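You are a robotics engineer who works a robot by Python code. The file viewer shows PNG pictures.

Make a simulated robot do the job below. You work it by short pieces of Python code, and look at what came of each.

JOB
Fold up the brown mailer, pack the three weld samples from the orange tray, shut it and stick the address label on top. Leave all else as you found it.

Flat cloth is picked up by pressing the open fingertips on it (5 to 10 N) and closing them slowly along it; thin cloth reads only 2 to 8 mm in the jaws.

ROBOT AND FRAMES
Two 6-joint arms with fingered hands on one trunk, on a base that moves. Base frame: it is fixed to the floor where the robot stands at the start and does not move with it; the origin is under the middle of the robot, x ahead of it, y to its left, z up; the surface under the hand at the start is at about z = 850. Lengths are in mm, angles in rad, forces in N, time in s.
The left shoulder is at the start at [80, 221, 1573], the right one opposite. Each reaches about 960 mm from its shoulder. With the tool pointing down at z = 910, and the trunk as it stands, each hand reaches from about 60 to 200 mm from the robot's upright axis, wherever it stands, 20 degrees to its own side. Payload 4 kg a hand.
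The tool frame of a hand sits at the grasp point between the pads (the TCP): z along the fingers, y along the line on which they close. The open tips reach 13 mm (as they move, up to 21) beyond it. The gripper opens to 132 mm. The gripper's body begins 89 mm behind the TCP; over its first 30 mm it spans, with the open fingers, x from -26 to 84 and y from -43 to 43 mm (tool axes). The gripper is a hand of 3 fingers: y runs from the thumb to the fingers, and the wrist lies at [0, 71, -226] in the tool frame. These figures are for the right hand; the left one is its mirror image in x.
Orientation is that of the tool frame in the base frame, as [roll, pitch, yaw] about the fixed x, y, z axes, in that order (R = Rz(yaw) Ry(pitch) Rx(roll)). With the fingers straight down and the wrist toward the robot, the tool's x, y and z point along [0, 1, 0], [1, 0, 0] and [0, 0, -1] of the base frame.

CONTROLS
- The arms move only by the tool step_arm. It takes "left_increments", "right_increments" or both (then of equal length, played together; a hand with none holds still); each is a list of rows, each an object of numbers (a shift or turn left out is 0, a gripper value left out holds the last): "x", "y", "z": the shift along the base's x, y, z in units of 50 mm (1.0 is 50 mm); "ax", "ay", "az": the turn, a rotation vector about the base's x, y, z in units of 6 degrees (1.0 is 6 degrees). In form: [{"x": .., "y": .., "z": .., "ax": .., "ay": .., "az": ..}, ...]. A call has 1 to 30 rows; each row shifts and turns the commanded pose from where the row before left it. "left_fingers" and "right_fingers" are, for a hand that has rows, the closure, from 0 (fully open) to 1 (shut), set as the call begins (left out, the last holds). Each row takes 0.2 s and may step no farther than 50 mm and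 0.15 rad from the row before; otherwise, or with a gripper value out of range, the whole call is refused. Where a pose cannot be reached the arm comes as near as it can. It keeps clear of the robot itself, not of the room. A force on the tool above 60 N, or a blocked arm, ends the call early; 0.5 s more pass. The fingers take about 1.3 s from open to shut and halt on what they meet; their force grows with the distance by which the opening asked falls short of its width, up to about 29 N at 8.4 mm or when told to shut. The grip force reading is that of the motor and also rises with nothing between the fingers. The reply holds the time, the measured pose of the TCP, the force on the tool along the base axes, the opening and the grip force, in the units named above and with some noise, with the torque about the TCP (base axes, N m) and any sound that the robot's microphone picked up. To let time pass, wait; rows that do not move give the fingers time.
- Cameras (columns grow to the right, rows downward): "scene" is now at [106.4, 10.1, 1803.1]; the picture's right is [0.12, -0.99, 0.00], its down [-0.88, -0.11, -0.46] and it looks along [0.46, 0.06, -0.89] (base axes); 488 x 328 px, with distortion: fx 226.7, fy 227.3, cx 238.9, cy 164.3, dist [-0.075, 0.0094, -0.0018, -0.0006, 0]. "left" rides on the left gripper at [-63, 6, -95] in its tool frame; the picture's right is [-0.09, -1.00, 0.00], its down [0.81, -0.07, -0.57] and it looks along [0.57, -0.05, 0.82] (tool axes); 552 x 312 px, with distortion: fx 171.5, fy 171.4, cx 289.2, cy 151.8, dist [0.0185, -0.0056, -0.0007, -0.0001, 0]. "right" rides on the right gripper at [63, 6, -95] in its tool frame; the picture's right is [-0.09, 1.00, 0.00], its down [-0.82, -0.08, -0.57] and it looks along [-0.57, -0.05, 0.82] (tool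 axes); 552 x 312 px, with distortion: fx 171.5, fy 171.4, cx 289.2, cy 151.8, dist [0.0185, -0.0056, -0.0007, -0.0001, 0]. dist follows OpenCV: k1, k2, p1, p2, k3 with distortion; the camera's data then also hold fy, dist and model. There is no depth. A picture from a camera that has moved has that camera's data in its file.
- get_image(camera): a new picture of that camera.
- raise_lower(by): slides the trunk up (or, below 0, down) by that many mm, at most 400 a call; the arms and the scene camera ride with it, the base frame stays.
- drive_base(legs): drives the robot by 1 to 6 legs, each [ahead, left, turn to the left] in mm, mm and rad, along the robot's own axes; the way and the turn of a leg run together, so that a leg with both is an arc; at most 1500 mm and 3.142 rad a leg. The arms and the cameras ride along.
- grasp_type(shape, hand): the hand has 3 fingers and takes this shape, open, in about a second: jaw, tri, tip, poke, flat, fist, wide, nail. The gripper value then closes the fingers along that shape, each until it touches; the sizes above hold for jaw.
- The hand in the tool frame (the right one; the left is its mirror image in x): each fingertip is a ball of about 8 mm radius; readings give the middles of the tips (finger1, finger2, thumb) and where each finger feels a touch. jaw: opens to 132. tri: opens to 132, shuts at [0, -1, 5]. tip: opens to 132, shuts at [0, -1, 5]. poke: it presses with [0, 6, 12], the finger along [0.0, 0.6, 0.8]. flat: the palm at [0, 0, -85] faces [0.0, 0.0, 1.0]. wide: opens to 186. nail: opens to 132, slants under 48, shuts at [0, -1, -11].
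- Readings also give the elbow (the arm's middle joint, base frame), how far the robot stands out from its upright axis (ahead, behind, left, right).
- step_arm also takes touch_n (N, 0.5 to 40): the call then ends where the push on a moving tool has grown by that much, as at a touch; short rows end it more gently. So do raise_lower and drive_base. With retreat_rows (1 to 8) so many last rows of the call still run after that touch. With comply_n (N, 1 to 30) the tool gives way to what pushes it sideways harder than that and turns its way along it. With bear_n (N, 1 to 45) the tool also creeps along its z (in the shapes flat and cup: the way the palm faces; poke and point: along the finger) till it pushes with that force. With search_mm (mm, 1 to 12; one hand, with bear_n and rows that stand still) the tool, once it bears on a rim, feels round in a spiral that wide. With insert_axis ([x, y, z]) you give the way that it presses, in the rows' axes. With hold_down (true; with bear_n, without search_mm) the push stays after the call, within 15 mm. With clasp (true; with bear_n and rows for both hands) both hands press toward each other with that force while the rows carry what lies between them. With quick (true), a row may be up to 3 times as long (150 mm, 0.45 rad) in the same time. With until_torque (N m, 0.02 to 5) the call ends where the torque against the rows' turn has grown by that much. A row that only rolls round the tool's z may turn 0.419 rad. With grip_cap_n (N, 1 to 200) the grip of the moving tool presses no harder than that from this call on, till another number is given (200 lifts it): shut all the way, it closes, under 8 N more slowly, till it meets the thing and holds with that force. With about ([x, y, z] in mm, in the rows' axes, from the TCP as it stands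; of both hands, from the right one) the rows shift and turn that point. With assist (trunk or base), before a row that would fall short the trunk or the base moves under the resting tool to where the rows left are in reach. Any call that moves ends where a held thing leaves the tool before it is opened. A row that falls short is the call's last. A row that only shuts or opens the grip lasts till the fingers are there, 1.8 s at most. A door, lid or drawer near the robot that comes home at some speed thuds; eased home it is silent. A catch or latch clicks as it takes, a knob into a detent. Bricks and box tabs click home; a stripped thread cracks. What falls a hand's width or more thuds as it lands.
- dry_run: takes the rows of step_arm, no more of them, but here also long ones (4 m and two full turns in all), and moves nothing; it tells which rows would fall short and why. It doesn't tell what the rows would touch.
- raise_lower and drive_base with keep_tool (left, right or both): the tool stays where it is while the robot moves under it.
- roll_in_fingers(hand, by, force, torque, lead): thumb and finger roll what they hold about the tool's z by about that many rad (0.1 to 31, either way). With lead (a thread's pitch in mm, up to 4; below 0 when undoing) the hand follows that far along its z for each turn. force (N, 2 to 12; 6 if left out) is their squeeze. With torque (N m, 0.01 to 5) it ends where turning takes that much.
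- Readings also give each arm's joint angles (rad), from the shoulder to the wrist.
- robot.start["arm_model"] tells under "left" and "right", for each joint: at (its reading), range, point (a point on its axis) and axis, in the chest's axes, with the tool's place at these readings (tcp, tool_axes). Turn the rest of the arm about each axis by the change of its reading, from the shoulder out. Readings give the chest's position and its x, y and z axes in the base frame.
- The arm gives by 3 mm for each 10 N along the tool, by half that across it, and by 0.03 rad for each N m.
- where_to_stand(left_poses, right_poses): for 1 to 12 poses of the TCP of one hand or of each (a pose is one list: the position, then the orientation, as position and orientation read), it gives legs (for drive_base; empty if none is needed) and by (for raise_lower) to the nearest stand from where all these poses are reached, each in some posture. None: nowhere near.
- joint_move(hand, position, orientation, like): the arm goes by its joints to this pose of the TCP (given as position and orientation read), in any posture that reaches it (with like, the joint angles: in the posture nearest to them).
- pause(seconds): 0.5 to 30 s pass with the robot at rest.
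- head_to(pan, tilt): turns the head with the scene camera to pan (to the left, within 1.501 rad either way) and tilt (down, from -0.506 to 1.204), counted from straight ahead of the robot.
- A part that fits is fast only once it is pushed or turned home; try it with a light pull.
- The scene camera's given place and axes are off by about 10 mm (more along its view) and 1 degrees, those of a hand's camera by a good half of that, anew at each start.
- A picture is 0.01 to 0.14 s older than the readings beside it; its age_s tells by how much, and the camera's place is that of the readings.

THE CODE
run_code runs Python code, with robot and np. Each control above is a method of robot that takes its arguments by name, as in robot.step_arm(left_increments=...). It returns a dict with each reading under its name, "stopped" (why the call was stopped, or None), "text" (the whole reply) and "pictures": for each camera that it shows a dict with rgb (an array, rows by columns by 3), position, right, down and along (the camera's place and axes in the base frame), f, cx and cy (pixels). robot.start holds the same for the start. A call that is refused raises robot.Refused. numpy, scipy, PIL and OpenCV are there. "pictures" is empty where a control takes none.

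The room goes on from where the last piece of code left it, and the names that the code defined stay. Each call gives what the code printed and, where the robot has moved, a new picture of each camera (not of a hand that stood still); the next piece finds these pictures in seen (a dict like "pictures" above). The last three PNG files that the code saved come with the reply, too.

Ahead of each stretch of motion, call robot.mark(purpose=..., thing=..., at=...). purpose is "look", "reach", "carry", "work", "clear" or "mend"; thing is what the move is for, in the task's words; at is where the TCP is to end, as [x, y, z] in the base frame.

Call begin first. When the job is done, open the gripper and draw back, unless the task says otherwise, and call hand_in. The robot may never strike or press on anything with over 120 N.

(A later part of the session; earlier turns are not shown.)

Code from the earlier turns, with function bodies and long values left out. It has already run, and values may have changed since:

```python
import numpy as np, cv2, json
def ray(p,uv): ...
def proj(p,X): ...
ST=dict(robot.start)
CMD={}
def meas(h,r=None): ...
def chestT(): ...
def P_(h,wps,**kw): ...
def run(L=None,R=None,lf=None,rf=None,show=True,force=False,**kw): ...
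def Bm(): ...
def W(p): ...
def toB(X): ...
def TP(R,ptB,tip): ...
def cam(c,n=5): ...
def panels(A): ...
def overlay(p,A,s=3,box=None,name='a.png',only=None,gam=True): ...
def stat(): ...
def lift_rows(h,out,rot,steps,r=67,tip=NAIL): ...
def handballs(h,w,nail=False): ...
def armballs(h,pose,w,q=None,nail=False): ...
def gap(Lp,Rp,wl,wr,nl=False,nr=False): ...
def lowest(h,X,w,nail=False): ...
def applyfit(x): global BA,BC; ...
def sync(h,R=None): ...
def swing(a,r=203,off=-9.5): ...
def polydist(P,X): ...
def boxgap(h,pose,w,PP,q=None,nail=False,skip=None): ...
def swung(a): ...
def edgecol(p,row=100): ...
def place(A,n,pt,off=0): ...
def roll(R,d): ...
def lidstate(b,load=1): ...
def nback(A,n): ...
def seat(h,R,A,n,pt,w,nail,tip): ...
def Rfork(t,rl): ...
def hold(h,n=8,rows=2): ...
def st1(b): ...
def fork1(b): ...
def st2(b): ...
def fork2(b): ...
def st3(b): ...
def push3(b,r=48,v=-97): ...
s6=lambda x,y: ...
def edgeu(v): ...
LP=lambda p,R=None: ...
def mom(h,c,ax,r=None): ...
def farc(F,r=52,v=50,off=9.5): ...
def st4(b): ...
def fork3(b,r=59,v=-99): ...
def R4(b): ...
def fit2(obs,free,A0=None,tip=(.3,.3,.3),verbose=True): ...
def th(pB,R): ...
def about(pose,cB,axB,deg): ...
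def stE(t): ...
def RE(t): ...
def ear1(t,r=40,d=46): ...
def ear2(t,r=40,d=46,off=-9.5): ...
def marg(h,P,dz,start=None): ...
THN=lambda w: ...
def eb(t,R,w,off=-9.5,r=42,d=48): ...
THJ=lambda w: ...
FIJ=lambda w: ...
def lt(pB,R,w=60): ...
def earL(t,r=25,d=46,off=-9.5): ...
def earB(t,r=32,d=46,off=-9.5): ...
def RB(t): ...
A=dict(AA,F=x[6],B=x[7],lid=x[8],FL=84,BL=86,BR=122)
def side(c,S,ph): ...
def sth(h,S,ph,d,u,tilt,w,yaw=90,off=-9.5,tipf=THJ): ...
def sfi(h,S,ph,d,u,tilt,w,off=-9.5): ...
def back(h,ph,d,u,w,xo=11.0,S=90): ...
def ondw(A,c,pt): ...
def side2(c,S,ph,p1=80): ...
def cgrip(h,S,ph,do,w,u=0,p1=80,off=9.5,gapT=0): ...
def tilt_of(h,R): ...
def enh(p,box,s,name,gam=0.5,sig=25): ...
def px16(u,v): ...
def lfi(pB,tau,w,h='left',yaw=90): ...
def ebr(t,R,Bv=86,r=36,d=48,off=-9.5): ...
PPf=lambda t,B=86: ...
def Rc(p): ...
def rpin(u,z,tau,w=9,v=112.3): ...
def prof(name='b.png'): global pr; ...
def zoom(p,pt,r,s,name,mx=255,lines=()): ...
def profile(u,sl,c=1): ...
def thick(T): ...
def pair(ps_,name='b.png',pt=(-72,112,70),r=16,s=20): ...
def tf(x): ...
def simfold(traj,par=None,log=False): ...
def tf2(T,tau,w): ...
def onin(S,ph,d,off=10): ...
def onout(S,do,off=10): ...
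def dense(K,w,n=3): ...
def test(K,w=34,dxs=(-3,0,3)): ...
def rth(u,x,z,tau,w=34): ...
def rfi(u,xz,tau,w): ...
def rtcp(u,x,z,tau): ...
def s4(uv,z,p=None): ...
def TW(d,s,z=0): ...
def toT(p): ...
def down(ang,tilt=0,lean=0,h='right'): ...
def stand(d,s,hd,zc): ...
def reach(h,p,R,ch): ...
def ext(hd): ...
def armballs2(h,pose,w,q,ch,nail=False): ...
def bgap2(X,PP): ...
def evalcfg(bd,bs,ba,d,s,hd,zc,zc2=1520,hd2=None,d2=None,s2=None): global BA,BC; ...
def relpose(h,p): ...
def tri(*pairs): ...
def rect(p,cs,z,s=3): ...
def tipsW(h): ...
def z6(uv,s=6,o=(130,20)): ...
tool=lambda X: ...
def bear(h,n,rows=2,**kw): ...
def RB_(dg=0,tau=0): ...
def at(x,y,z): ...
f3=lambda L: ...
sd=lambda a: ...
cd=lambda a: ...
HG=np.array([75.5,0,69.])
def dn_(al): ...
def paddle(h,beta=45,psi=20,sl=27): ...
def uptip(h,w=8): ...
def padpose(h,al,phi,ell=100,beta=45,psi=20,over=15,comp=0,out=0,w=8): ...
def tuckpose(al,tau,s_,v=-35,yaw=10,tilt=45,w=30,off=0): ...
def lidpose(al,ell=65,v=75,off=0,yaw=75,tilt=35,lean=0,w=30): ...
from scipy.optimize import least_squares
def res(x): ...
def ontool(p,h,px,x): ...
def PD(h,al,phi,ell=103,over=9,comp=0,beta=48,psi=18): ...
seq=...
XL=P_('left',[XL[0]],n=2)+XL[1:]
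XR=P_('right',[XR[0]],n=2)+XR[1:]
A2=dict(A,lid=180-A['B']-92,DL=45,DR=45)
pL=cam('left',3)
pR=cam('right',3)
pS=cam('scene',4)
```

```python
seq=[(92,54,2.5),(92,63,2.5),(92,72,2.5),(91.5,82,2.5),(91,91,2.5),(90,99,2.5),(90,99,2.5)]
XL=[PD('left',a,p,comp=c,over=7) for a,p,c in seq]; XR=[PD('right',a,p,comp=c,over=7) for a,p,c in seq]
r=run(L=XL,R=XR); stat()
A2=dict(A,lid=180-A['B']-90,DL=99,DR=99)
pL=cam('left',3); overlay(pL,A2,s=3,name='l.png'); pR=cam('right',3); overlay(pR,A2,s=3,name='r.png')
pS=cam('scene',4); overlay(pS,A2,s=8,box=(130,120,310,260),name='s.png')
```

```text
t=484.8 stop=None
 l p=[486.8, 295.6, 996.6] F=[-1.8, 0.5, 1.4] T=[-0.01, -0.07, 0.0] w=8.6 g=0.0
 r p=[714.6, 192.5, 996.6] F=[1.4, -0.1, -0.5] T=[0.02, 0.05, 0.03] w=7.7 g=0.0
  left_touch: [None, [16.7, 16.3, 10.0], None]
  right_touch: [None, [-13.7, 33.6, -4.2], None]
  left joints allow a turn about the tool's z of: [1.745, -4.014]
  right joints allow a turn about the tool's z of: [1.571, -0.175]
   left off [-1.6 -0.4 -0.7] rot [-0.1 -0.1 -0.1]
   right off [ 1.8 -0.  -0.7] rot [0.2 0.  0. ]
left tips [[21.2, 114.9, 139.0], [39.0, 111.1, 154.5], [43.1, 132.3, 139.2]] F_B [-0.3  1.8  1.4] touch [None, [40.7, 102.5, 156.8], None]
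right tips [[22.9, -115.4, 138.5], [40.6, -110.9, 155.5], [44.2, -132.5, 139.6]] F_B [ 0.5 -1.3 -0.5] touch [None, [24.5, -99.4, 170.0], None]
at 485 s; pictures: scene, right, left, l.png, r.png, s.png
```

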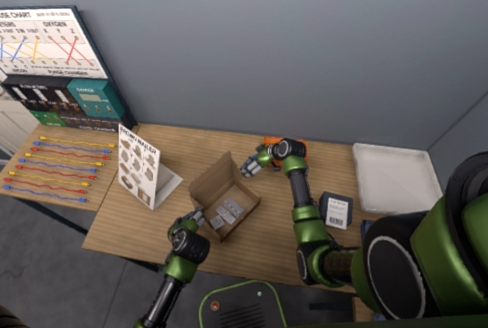

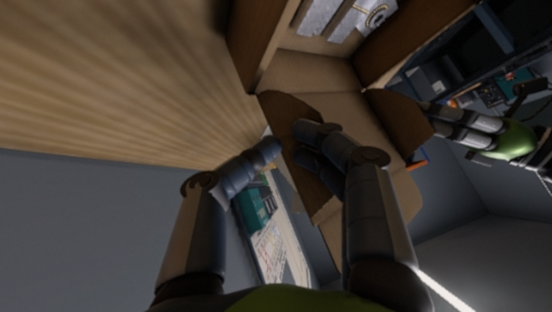

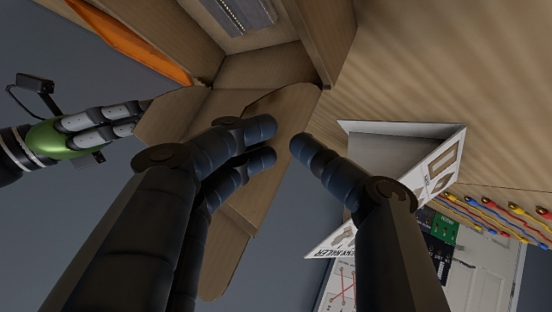

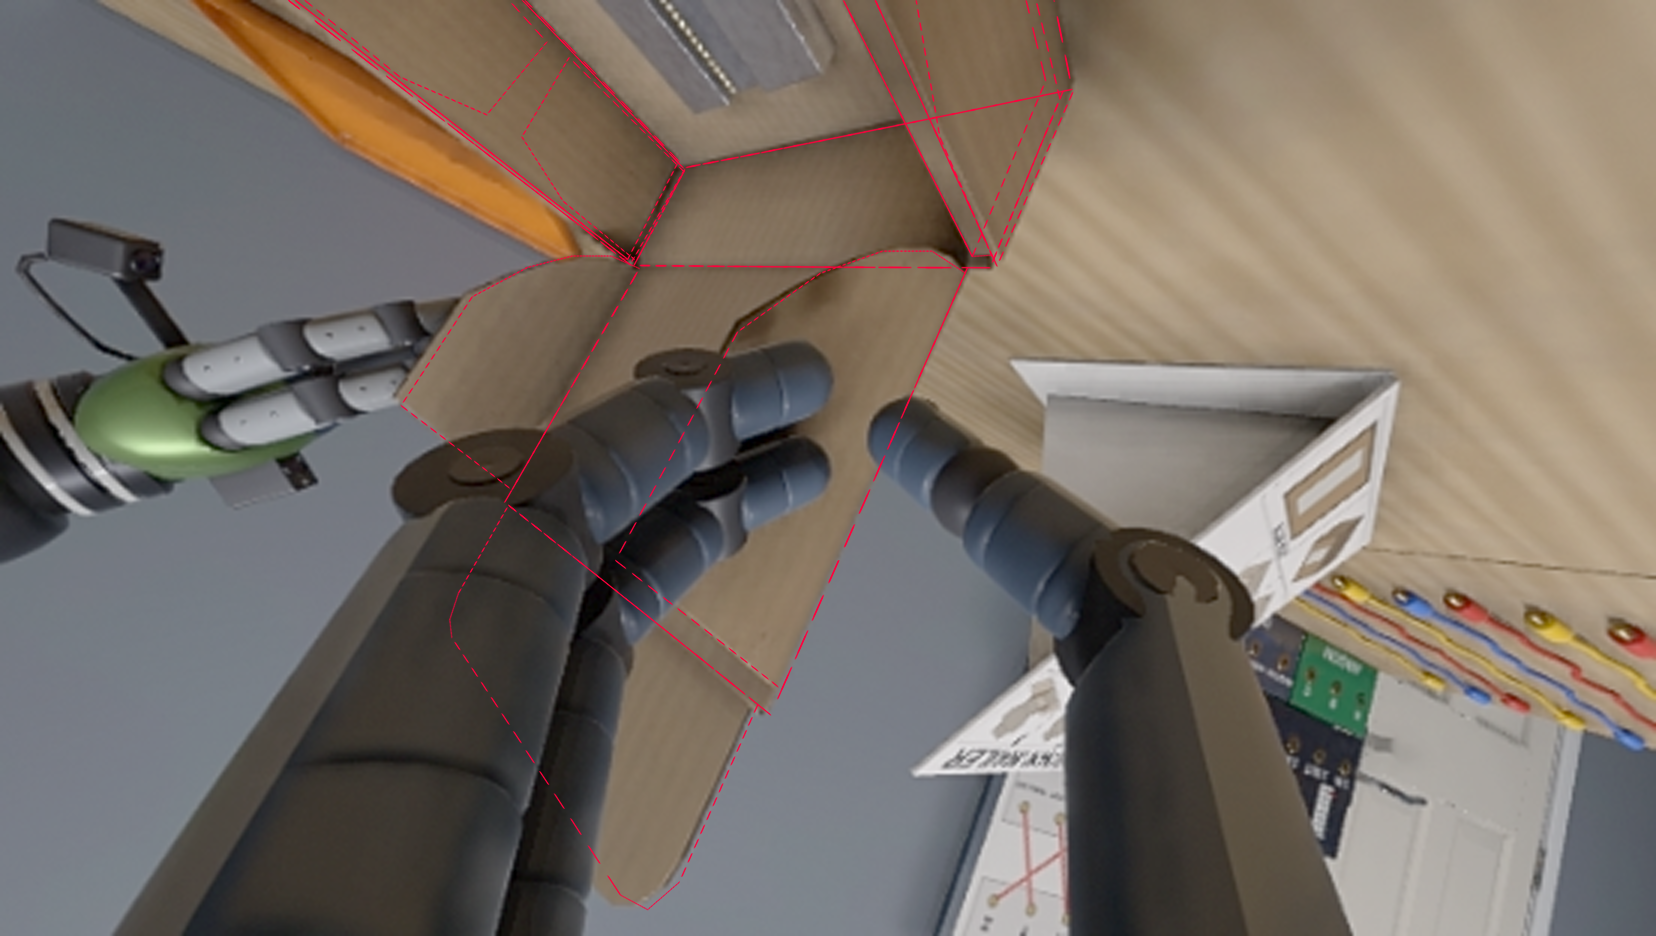

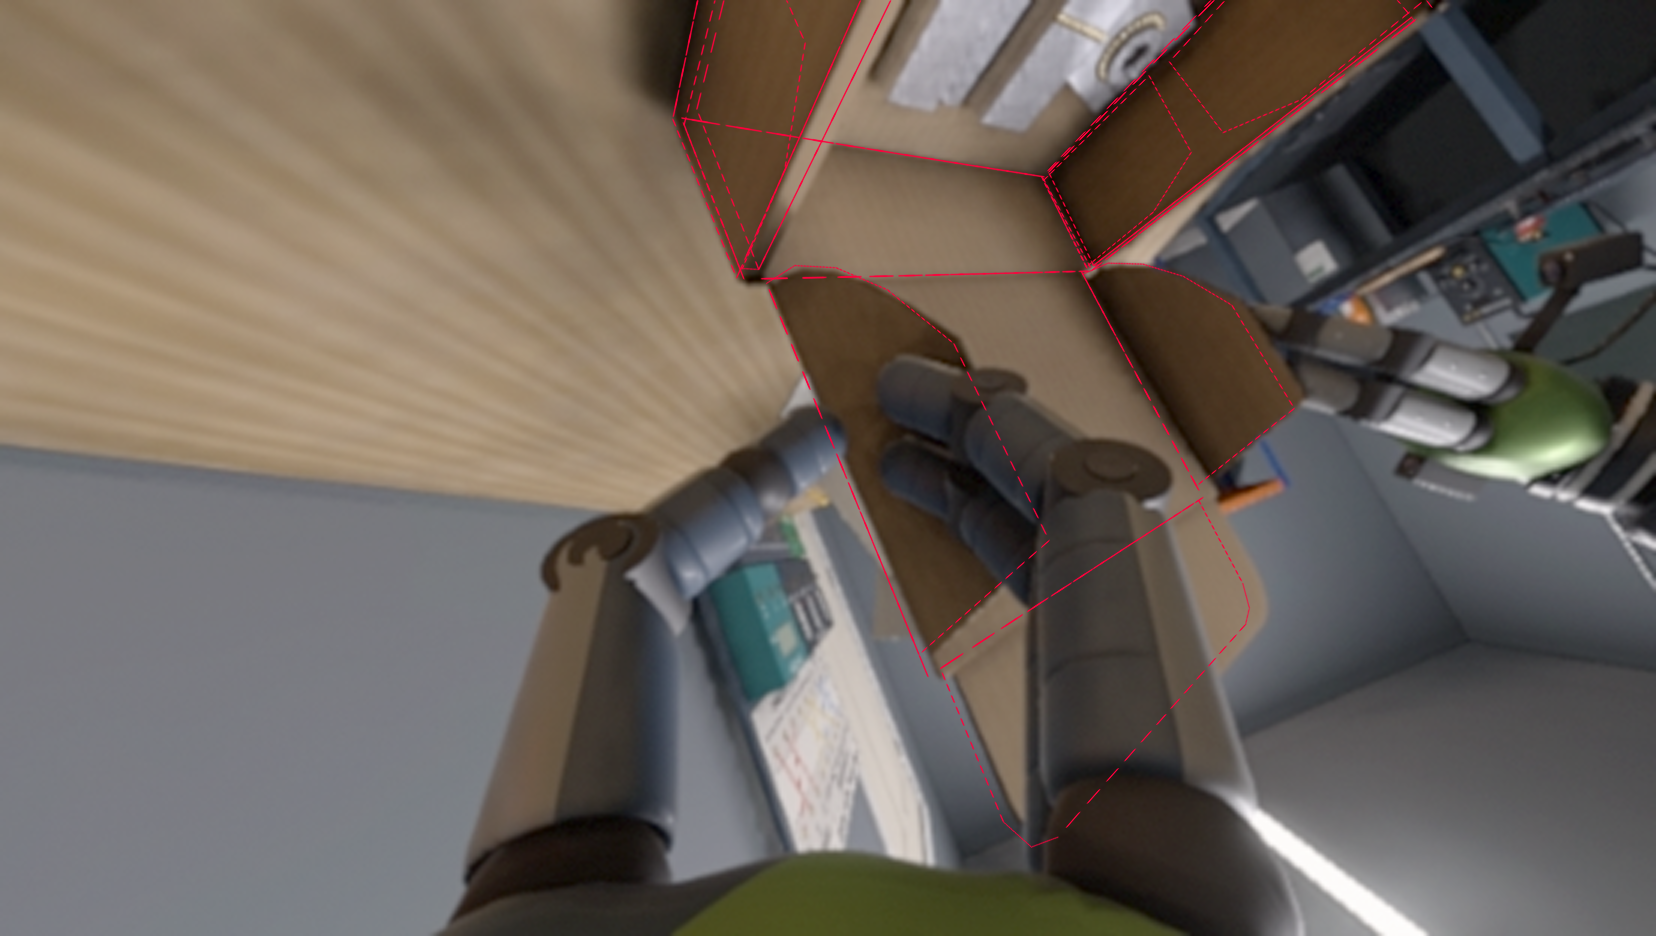

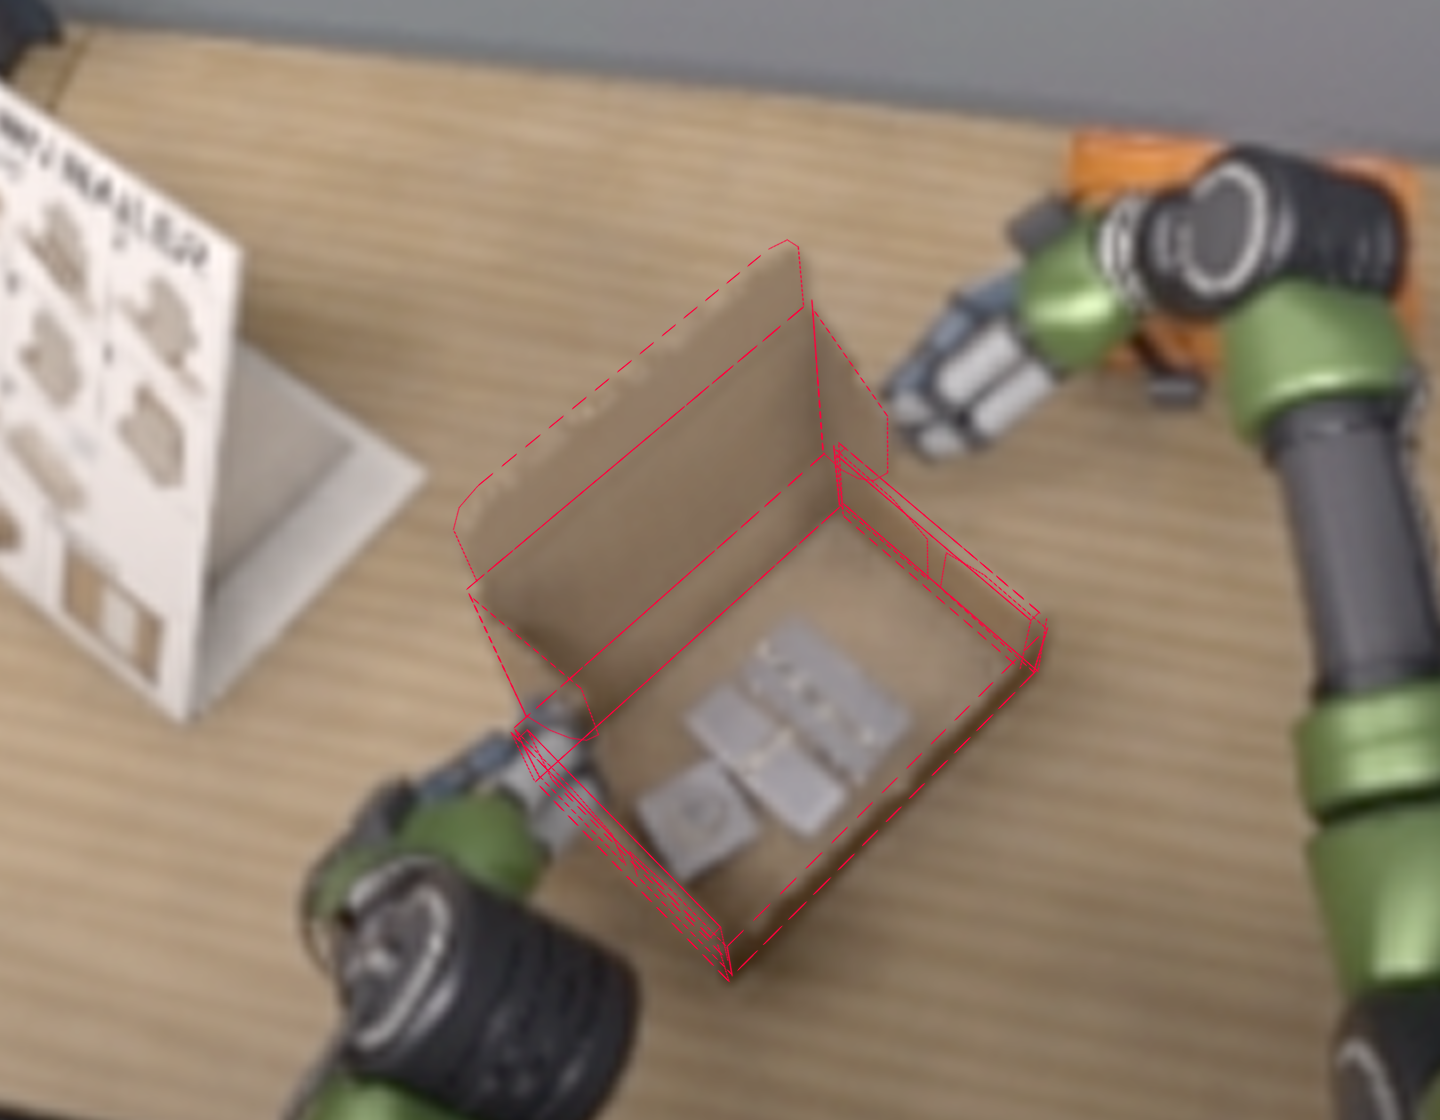

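```python
seq=[(87,101,2.5),(83,102,2.5),(78.5,102,2.5),(74,102,2.5),(69.5,102,2.5),(65,102,2.5),(65,102,2.5)]
XL=[PD('left',a,p,comp=c,over=7) for a,p,c in seq]; XR=[PD('right',a,p,comp=c,over=7) for a,p,c in seq]
robot.mark(purpose='work',thing='lid of the mailer',at=PD('right',50,100)[0].round().tolist())
r=run(L=XL,R=XR); stat()
A2=dict(A,lid=180-A['B']-65,DL=102,DR=102)
pL=cam('left',3); overlay(pL,A2,s=3,name='l.png'); pR=cam('right',3); overlay(pR,A2,s=3,name='r.png')
```

```text
t=486.7 stop=None
 l p=[473.2, 261.0, 964.5] F=[0.1, -0.4, -0.1] T=[-0.05, 0.0, 0.0] w=9.3 g=0.1
 r p=[696.3, 159.5, 964.8] F=[-0.1, 0.4, 0.7] T=[0.07, 0.02, -0.03] w=8.0 g=0.1
  left joints allow a turn about the tool's z of: [1.92, -3.84]
  right joints allow a turn about the tool's z of: [1.571, -0.175]
   left off [-1.5  1.2 -0.7] rot [-0.1 -0.1 -0.1]
   right off [ 2.2  0.9 -0.4] rot [ 0.2 -0.  -0. ]
left tips [[-15.9, 112.8, 106.9], [0.3, 107.9, 123.1], [6.0, 130.1, 107.1]] F_B [-0.3 -0.3 -0.1] touch None
right tips [[-14.7, -112.6, 106.7], [2.2, -107.4, 123.2], [6.5, -129.7, 107.8]] F_B [0.3 0.3 0.7] touch None
at 487 s; pictures: scene, right, left, l.png, r.png
```

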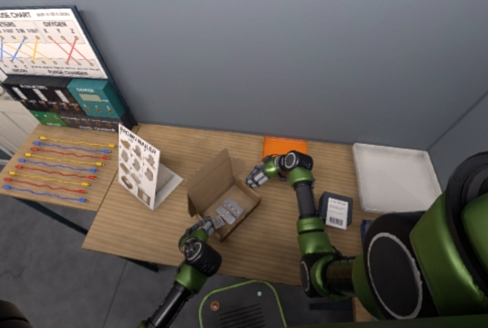

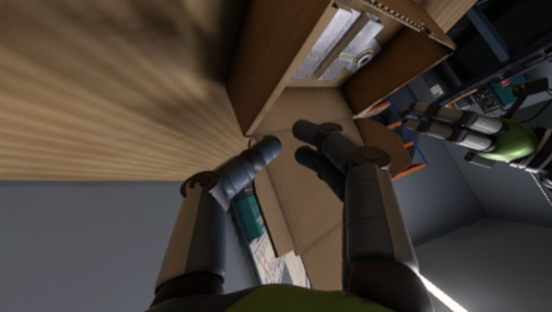

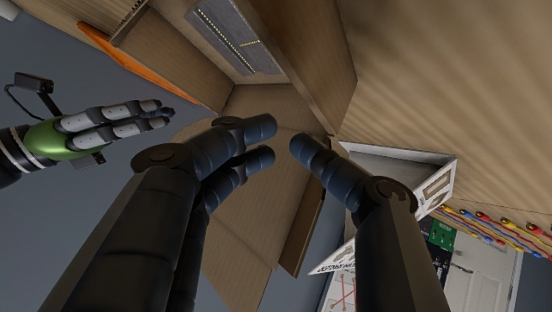

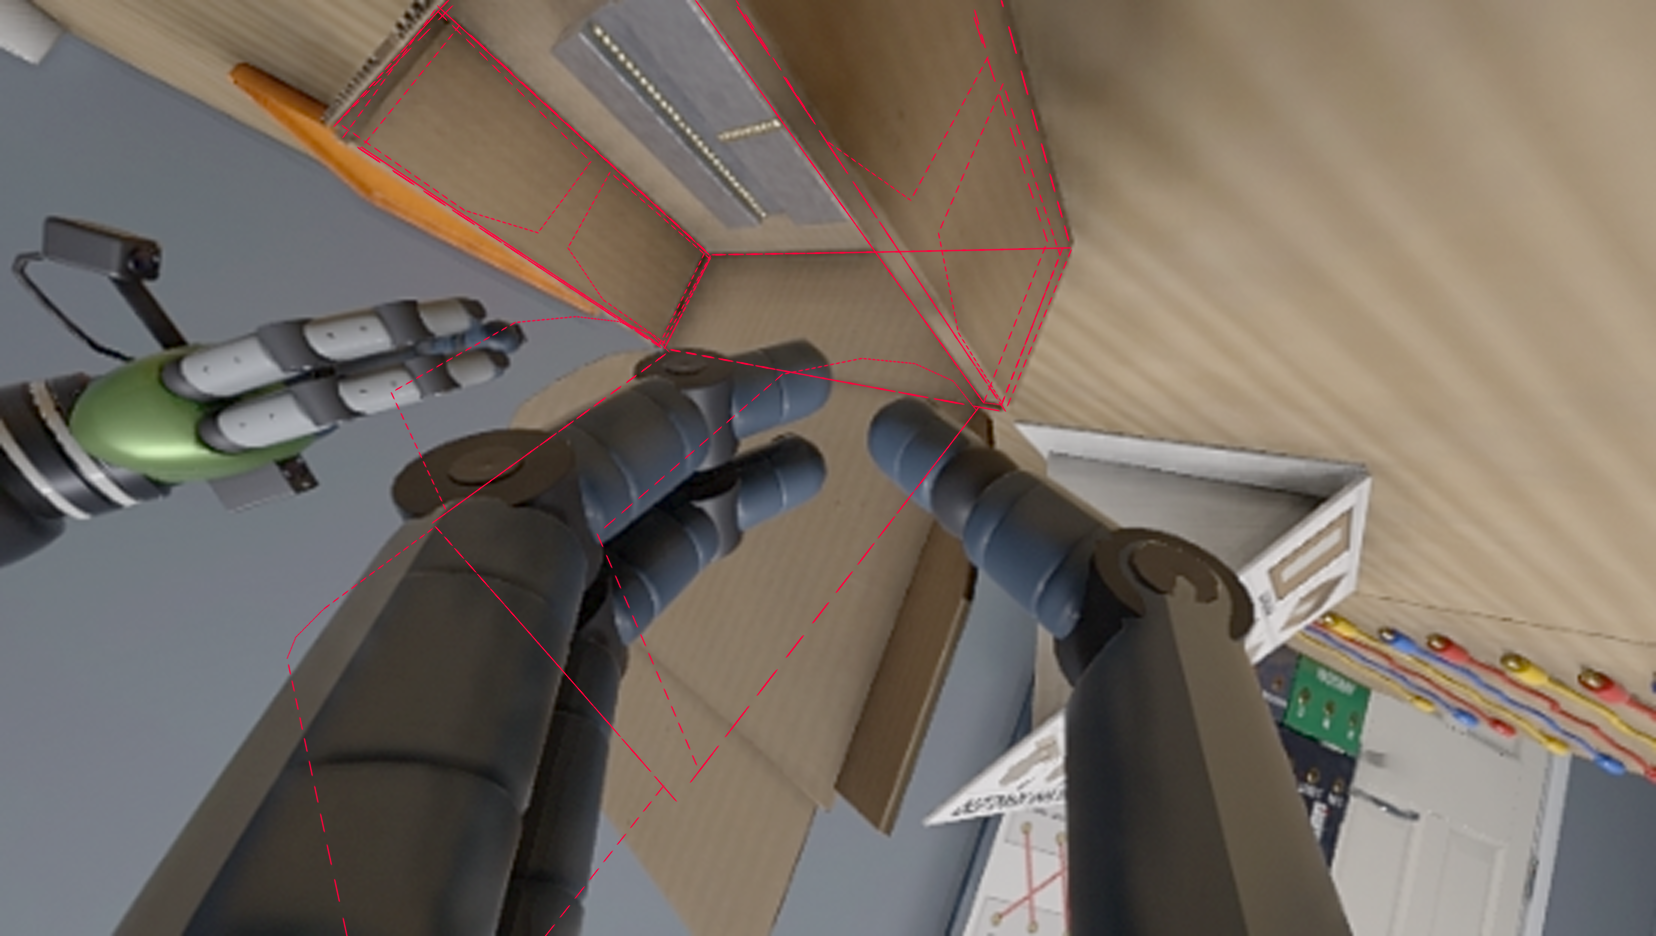

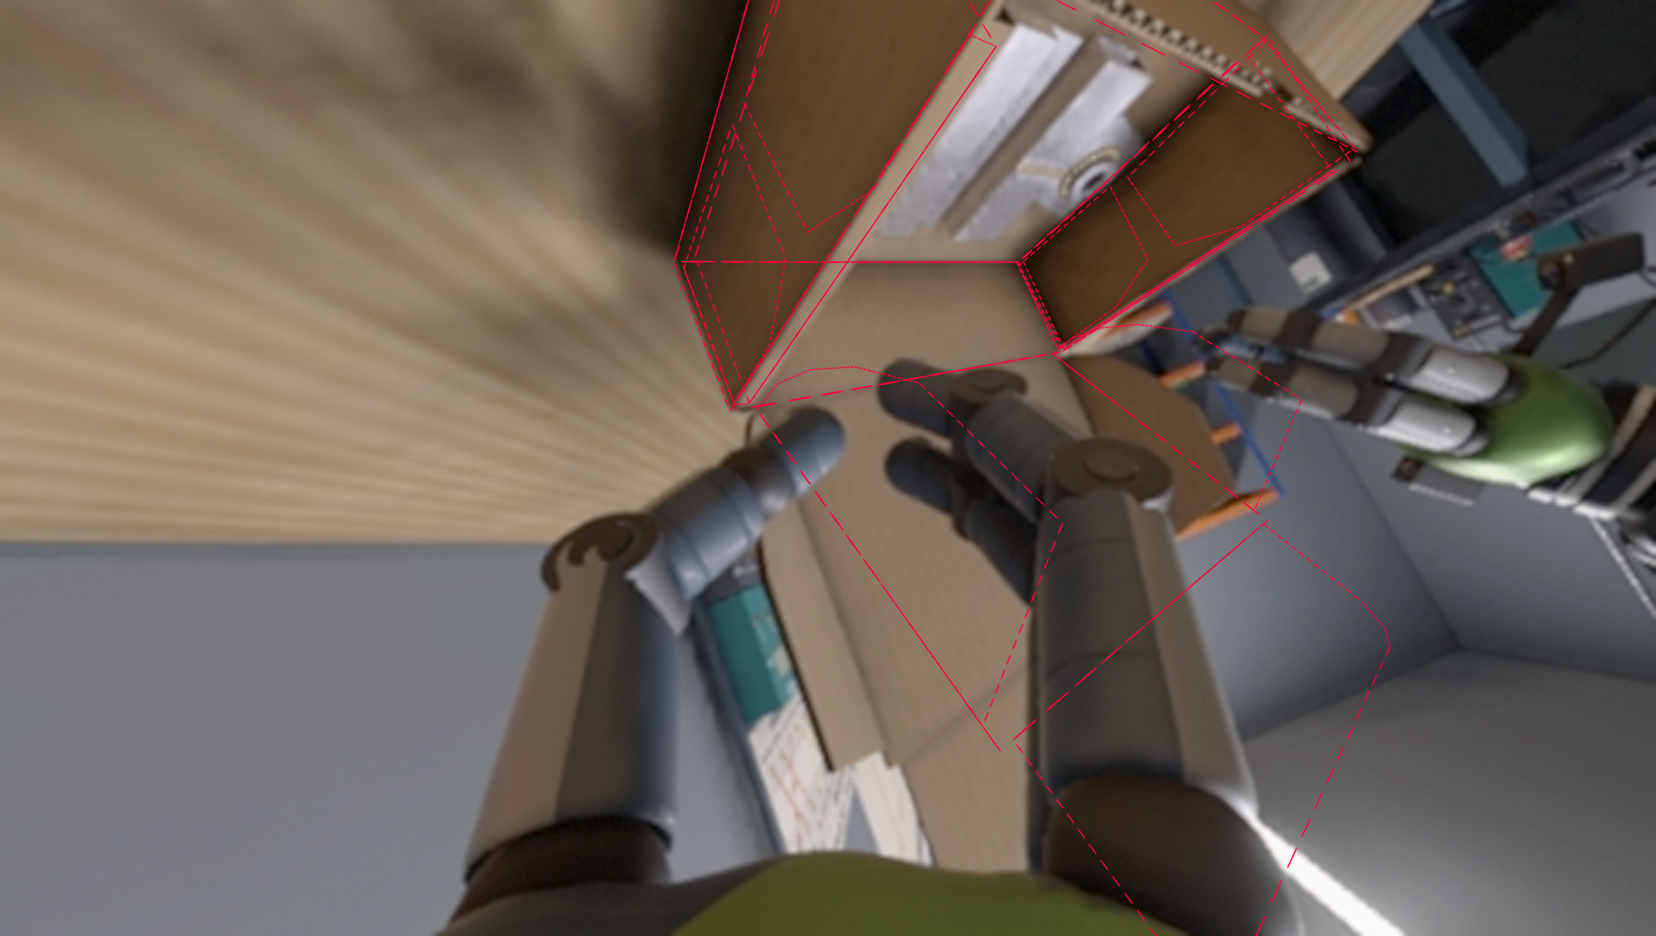

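```python
pS=cam('scene',4)
def res(x):
    A2=dict(A,lid=x[0],DL=x[1],DR=x[2]); P=panels(A2)
    e1=proj(pL,[W(p) for p in (P['DL'][5],P['DL'][6],P['lid'][2],P['DL'][4])])-f3([[890,835],[835,788],[828,808],[968,597]])
    e2=proj(pR,[W(p) for p in (P['DR'][5],P['DR'][6],P['lid'][3],P['DL'][5])])-f3([[830,770],[884,750],[890,768],[1235,482]])
    return np.r_[e1.ravel(),e2.ravel()]
s_=least_squares(res,[-6,50,50],loss='soft_l1'); print(s_.x,s_.fun.round(1))
A.update(lid=s_.x[0],DL=s_.x[1],DR=s_.x[2])
overlay(pL,A,s=3,name='l.png'); overlay(pR,A,s=3,name='r.png'); overlay(pS,A,s=8,box=(130,120,310,260),name='s.png')
```

```text
[-1.2 48.2 50.8] [-2.2  1.4 -1.   0.7 -1.5  1.3  0.4  0.7  0.3  1.4 -1.8  0.2 -1.4  0.7 -0.2  3.1]
at 487 s; pictures: l.png, r.png, s.png
```

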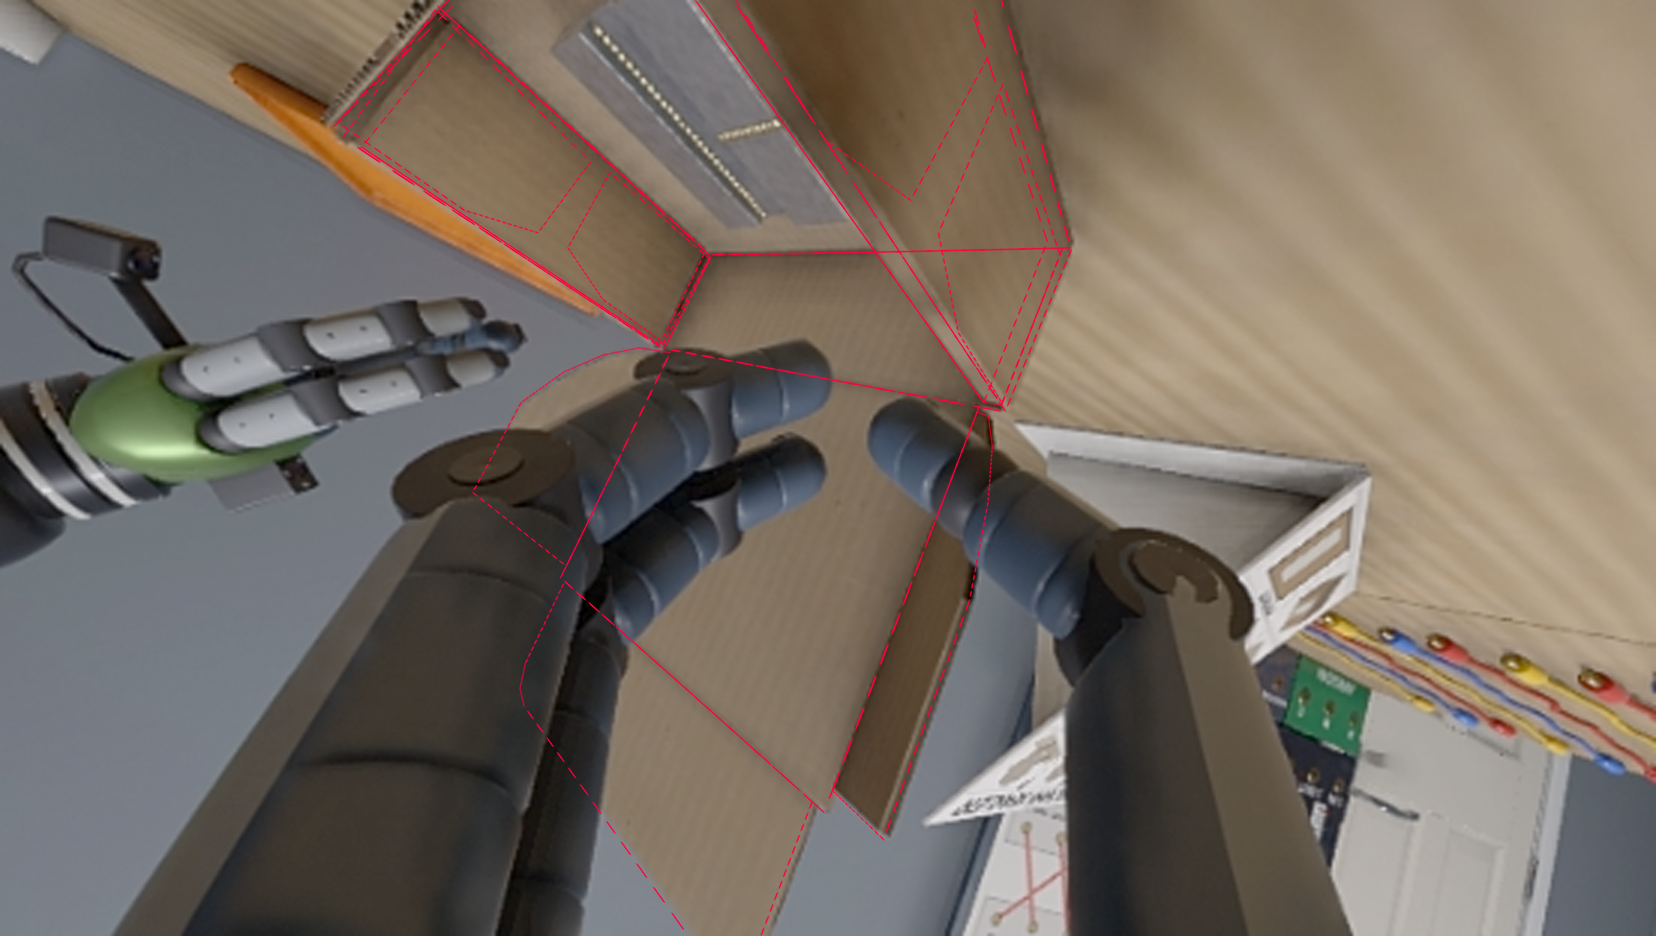

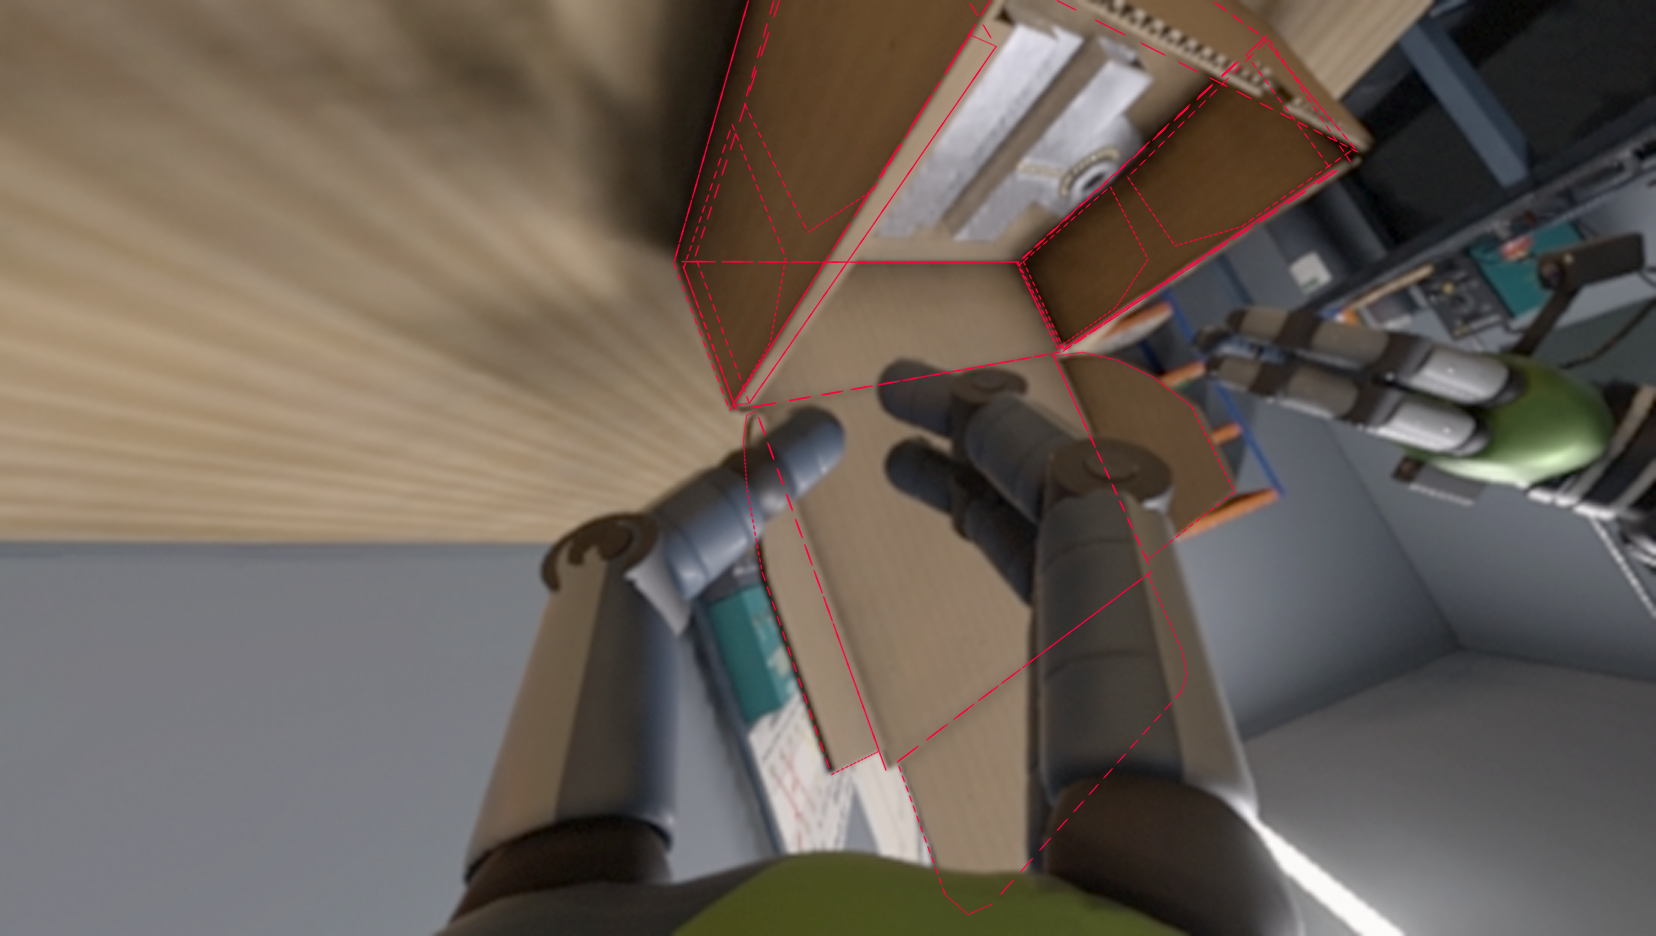

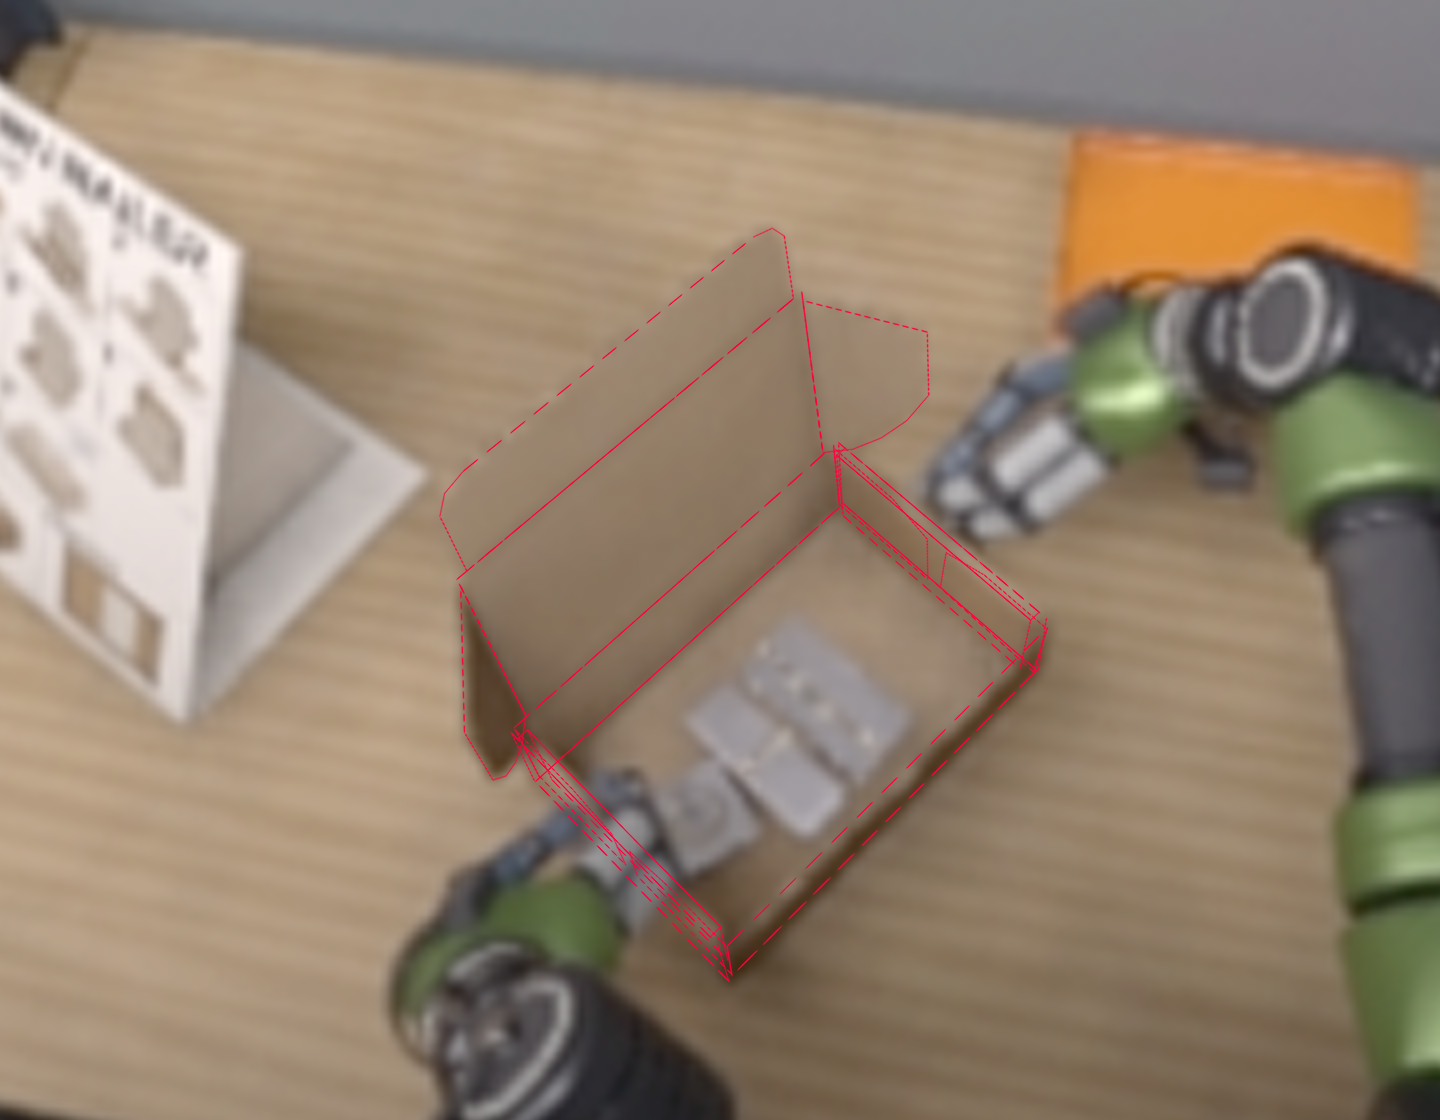

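```python
def CR(h,alh,th_=35,ga=10):
    s=1 if h=='left' else -1; d,n=dn_(alh); ev=np.array([0,s,0.])
    y=-n*cd(ga)-ev*sd(ga); z=cd(th_)*(-ev*cd(ga)+n*sd(ga))-sd(th_)*d
    return Bm()@np.c_[np.cross(y,z),y,z]
def CP(h,al,phi,R,wf=44,ell=100,comp=0,w=38):
    s=1 if h=='left' else -1; d,n=dn_(al); ev=np.array([0,s,0.]); cr=HG+ell*d+104.5*ev
    t=cd(phi)*ev+sd(phi)*n; on=sd(phi)*ev-cd(phi)*n
    return (TP(R,cr+wf*t+(9.5-comp)*on,THJ(w)),R)
def inlid(X,al): d,n=dn_(al); X=np.atleast_2d(X)-HG; return np.c_[X@d,X@n,X[:,1]]
ch=chestT()
for h in ('left','right'):
  for th_ in (20,35,45):
    for a0,a1 in ((90,35),(65,65),(70,45),(60,35)):
        out=[round(float(reach(h,*CP(h,al,phi,CR(h,ah,th_)),ch)[1]),2) for al,phi,ah in ((92,50,a0),(90,97,a0),(62,97,(a0+a1)/2),(35,97,a1))]
        print(h,th_,a0,a1,out)
```

```text
left 20 90 35 [-9.0, -9.0, 0.21, 0.69]
left 20 65 65 [-9.0, 0.08, 0.18, 0.3]
left 20 70 45 [-9.0, 0.04, 0.26, 0.56]
left 20 60 35 [0.03, 0.12, 0.39, 0.69]
left 35 90 35 [-9.0, -9.0, 0.25, 0.58]
left 35 65 65 [0.02, 0.1, 0.22, 0.35]
left 35 70 45 [-9.0, 0.05, 0.32, 0.6]
left 35 60 35 [0.07, 0.15, 0.47, 0.58]
left 45 90 35 [-9.0, -9.0, 0.25, 0.54]
left 45 65 65 [0.01, 0.08, 0.22, 0.36]
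left 45 70 45 [-9.0, 0.03, 0.32, 0.55]
left 45 60 35 [0.07, 0.14, 0.45, 0.54]
right 20 90 35 [-9.0, -9.0, -9.0, 0.11]
right 20 65 65 [-9.0, -9.0, -9.0, -9.0]
right 20 70 45 [-9.0, -9.0, -9.0, 0.13]
right 20 60 35 [-9.0, -9.0, -9.0, 0.11]
right 35 90 35 [-9.0, -9.0, -9.0, 0.1]
right 35 65 65 [-9.0, -9.0, -9.0, -9.0]
right 35 70 45 [-9.0, -9.0, -9.0, 0.02]
right 35 60 35 [0.04, -9.0, -9.0, 0.1]
right 45 90 35 [-9.0, -9.0, -9.0, 0.15]
right 45 65 65 [-9.0, -9.0, -9.0, -9.0]
right 45 70 45 [-9.0, -9.0, -9.0, 0.05]
right 45 60 35 [-9.0, -9.0, -9.0, 0.15]
at 487 s; pictures: none, as the robot has not moved
```

```python
def CP(h,al,phi,R,wf=44,ell=100,comp=0,w=38):
    s=1 if h=='left' else -1; d,n=dn_(al); ev=np.array([0,s,0.]); cr=HG+ell*d+104.5*ev
    t=cd(phi)*ev+sd(phi)*n; on=sd(phi)*ev-cd(phi)*n
    return (TP(R,cr+wf*t+(9.5-comp)*on,THJ(w)),R)
def tipsB(pose,w): return toB(pose[0]+np.array([[12,w/2+8,5],[-12,w/2+8,5],[0,-w/2-9,4.3]])@pose[1].T)
def hookw(R,al,phi=97,**k):
    for w in np.arange(10,130,1.):
        T_=inlid(tipsB(CP('left',al,phi,R,w=w,**k),w),al)
        if T_[:2,1].max()<=-9.5: return w,T_
    return None,None
for ga in (15,30,45):
  for th_ in (15,30,45):
    for a0,a1 in ((90,45),(70,45),(55,40)):
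        S=((92,50,a0),(90,97,a0),(62,97,(a0+a1)/2),(35,97,a1)); ws=[hookw(CR('left',ah,th_,ga),al)[0] for al,_,ah in S[1:]]
        if None in ws: continue
        w=ws[0]; out=[]; gp=[]
        for (al,phi,ah),w in zip(S,[ws[0]]+ws):
            x=CP('left',al,phi,CR('left',ah,th_,ga),w=w); q,m=reach('left',*x,ch); out.append(round(float(m),2))
            g_=boxgap('left',x,w,panels(dict(A,lid=180-A['B']-al,DL=phi)),q,skip=[0,1,20,21,40,41]); gp.append(min(g_['lid'],g_['tuck'],g_['DL'],g_['SL1']))
        print(ga,th_,a0,a1,ws,out,gp)
```

```text
Traceback (most recent call last):
  File "code318", line 19, in <module>
    g_=boxgap('left',x,w,panels(dict(A,lid=180-A['B']-al,DL=phi)),q,skip=[0,1,20,21,40,41]); gp.append(min(g_['lid'],g_['tuck'],g_['DL'],g_['SL1']))
  File "code47", line 10, in boxgap
    if skip is not None: m[skip]=False
                         ~^^^^^^
IndexError: index 40 is out of bounds for axis 0 with size 38
at 487 s; pictures: none, as the robot has not moved
```

```python
for ga in (15,30,45):
  for th_ in (15,30,45):
    for a0,a1 in ((90,45),(70,45),(55,40)):
        S=((92,50,a0),(90,97,a0),(62,97,(a0+a1)/2),(35,97,a1)); ws=[hookw(CR('left',ah,th_,ga),al)[0] for al,_,ah in S[1:]]
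        if None in ws: continue
        w=ws[0]; out=[]; gp=[]
        for (al,phi,ah),w in zip(S,[ws[0]]+ws):
            x=CP('left',al,phi,CR('left',ah,th_,ga),w=w); q,m=reach('left',*x,ch); out.append(round(float(m),2))
            g_=boxgap('left',x,w,panels(dict(A,lid=180-A['B']-al,DL=phi)),q,skip=[0,1,10,11,20,21]); gp.append(min(g_['lid'],g_['tuck'],g_['DL'],g_['SL1']))
        print(ga,th_,a0,a1,[int(w) for w in ws],out,gp)
```

```text
15 15 90 45 [41, 41, 42] [-9.0, -9.0, 0.07, 0.42] [12, 11, 12, 13]
15 15 70 45 [49, 42, 42] [-9.0, -9.0, 0.15, 0.42] [12, 7, 10, 13]
15 15 55 40 [61, 46, 40] [-9.0, 0.06, 0.26, 0.49] [12, 3, 9, 11]
15 30 90 45 [42, 41, 41] [-9.0, -9.0, 0.11, 0.54] [11, 10, 11, 12]
15 30 70 45 [49, 43, 41] [-9.0, -9.0, 0.22, 0.54] [9, 5, 9, 12]
15 30 55 40 [61, 46, 41] [0.03, 0.1, 0.35, 0.61] [9, 0, 6, 11]
15 45 90 45 [42, 42, 42] [-9.0, -9.0, 0.1, 0.55] [8, 9, 11, 12]
15 45 70 45 [49, 43, 42] [-9.0, -9.0, 0.23, 0.55] [5, 3, 8, 12]
15 45 55 40 [60, 46, 42] [0.05, 0.1, 0.37, 0.54] [4, -5, 4, 11]
30 15 90 45 [48, 47, 48] [-9.0, -9.0, -9.0, 0.19] [16, 14, 14, 15]
30 15 70 45 [57, 50, 48] [-9.0, -9.0, -9.0, 0.19] [15, 10, 14, 15]
30 15 55 40 [71, 54, 48] [-9.0, -9.0, 0.03, 0.24] [14, 5, 12, 15]
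30 30 90 45 [50, 49, 49] [-9.0, -9.0, -9.0, 0.26] [14, 13, 14, 15]
30 30 70 45 [58, 51, 49] [-9.0, -9.0, -9.0, 0.26] [12, 7, 12, 15]
30 30 55 40 [72, 55, 49] [-9.0, -9.0, 0.08, 0.33] [11, 1, 9, 14]
30 45 90 45 [51, 51, 51] [-9.0, -9.0, -9.0, 0.28] [11, 5, 6, 10]
30 45 70 45 [59, 52, 51] [-9.0, -9.0, -9.0, 0.28] [8, 4, 7, 10]
30 45 55 40 [72, 56, 51] [-9.0, -9.0, 0.09, 0.34] [6, -6, 6, 6]
45 15 90 45 [64, 63, 62] [-9.0, -9.0, -9.0, -9.0] [18, 14, 14, 14]
45 15 70 45 [75, 66, 62] [-9.0, -9.0, -9.0, -9.0] [17, 12, 14, 14]
45 15 55 40 [92, 71, 63] [-9.0, -9.0, -9.0, 0.02] [15, 7, 13, 14]
45 30 90 45 [67, 66, 66] [-9.0, -9.0, -9.0, 0.02] [16, 12, 12, 12]
45 30 70 45 [77, 68, 66] [-9.0, -9.0, -9.0, 0.02] [13, 8, 11, 12]
45 30 55 40 [94, 73, 66] [-9.0, -9.0, -9.0, 0.07] [11, 2, 9, 12]
45 45 90 45 [69, 69, 69] [-9.0, -9.0, -9.0, 0.04] [13, -2, 2, 9]
45 45 70 45 [78, 70, 69] [-9.0, -9.0, -9.0, 0.04] [9, 4, 0, 9]
45 45 55 40 [94, 75, 69] [-9.0, -9.0, -9.0, 0.09] [5, -10, 7, 1]
at 487 s; pictures: none, as the robot has not moved
```

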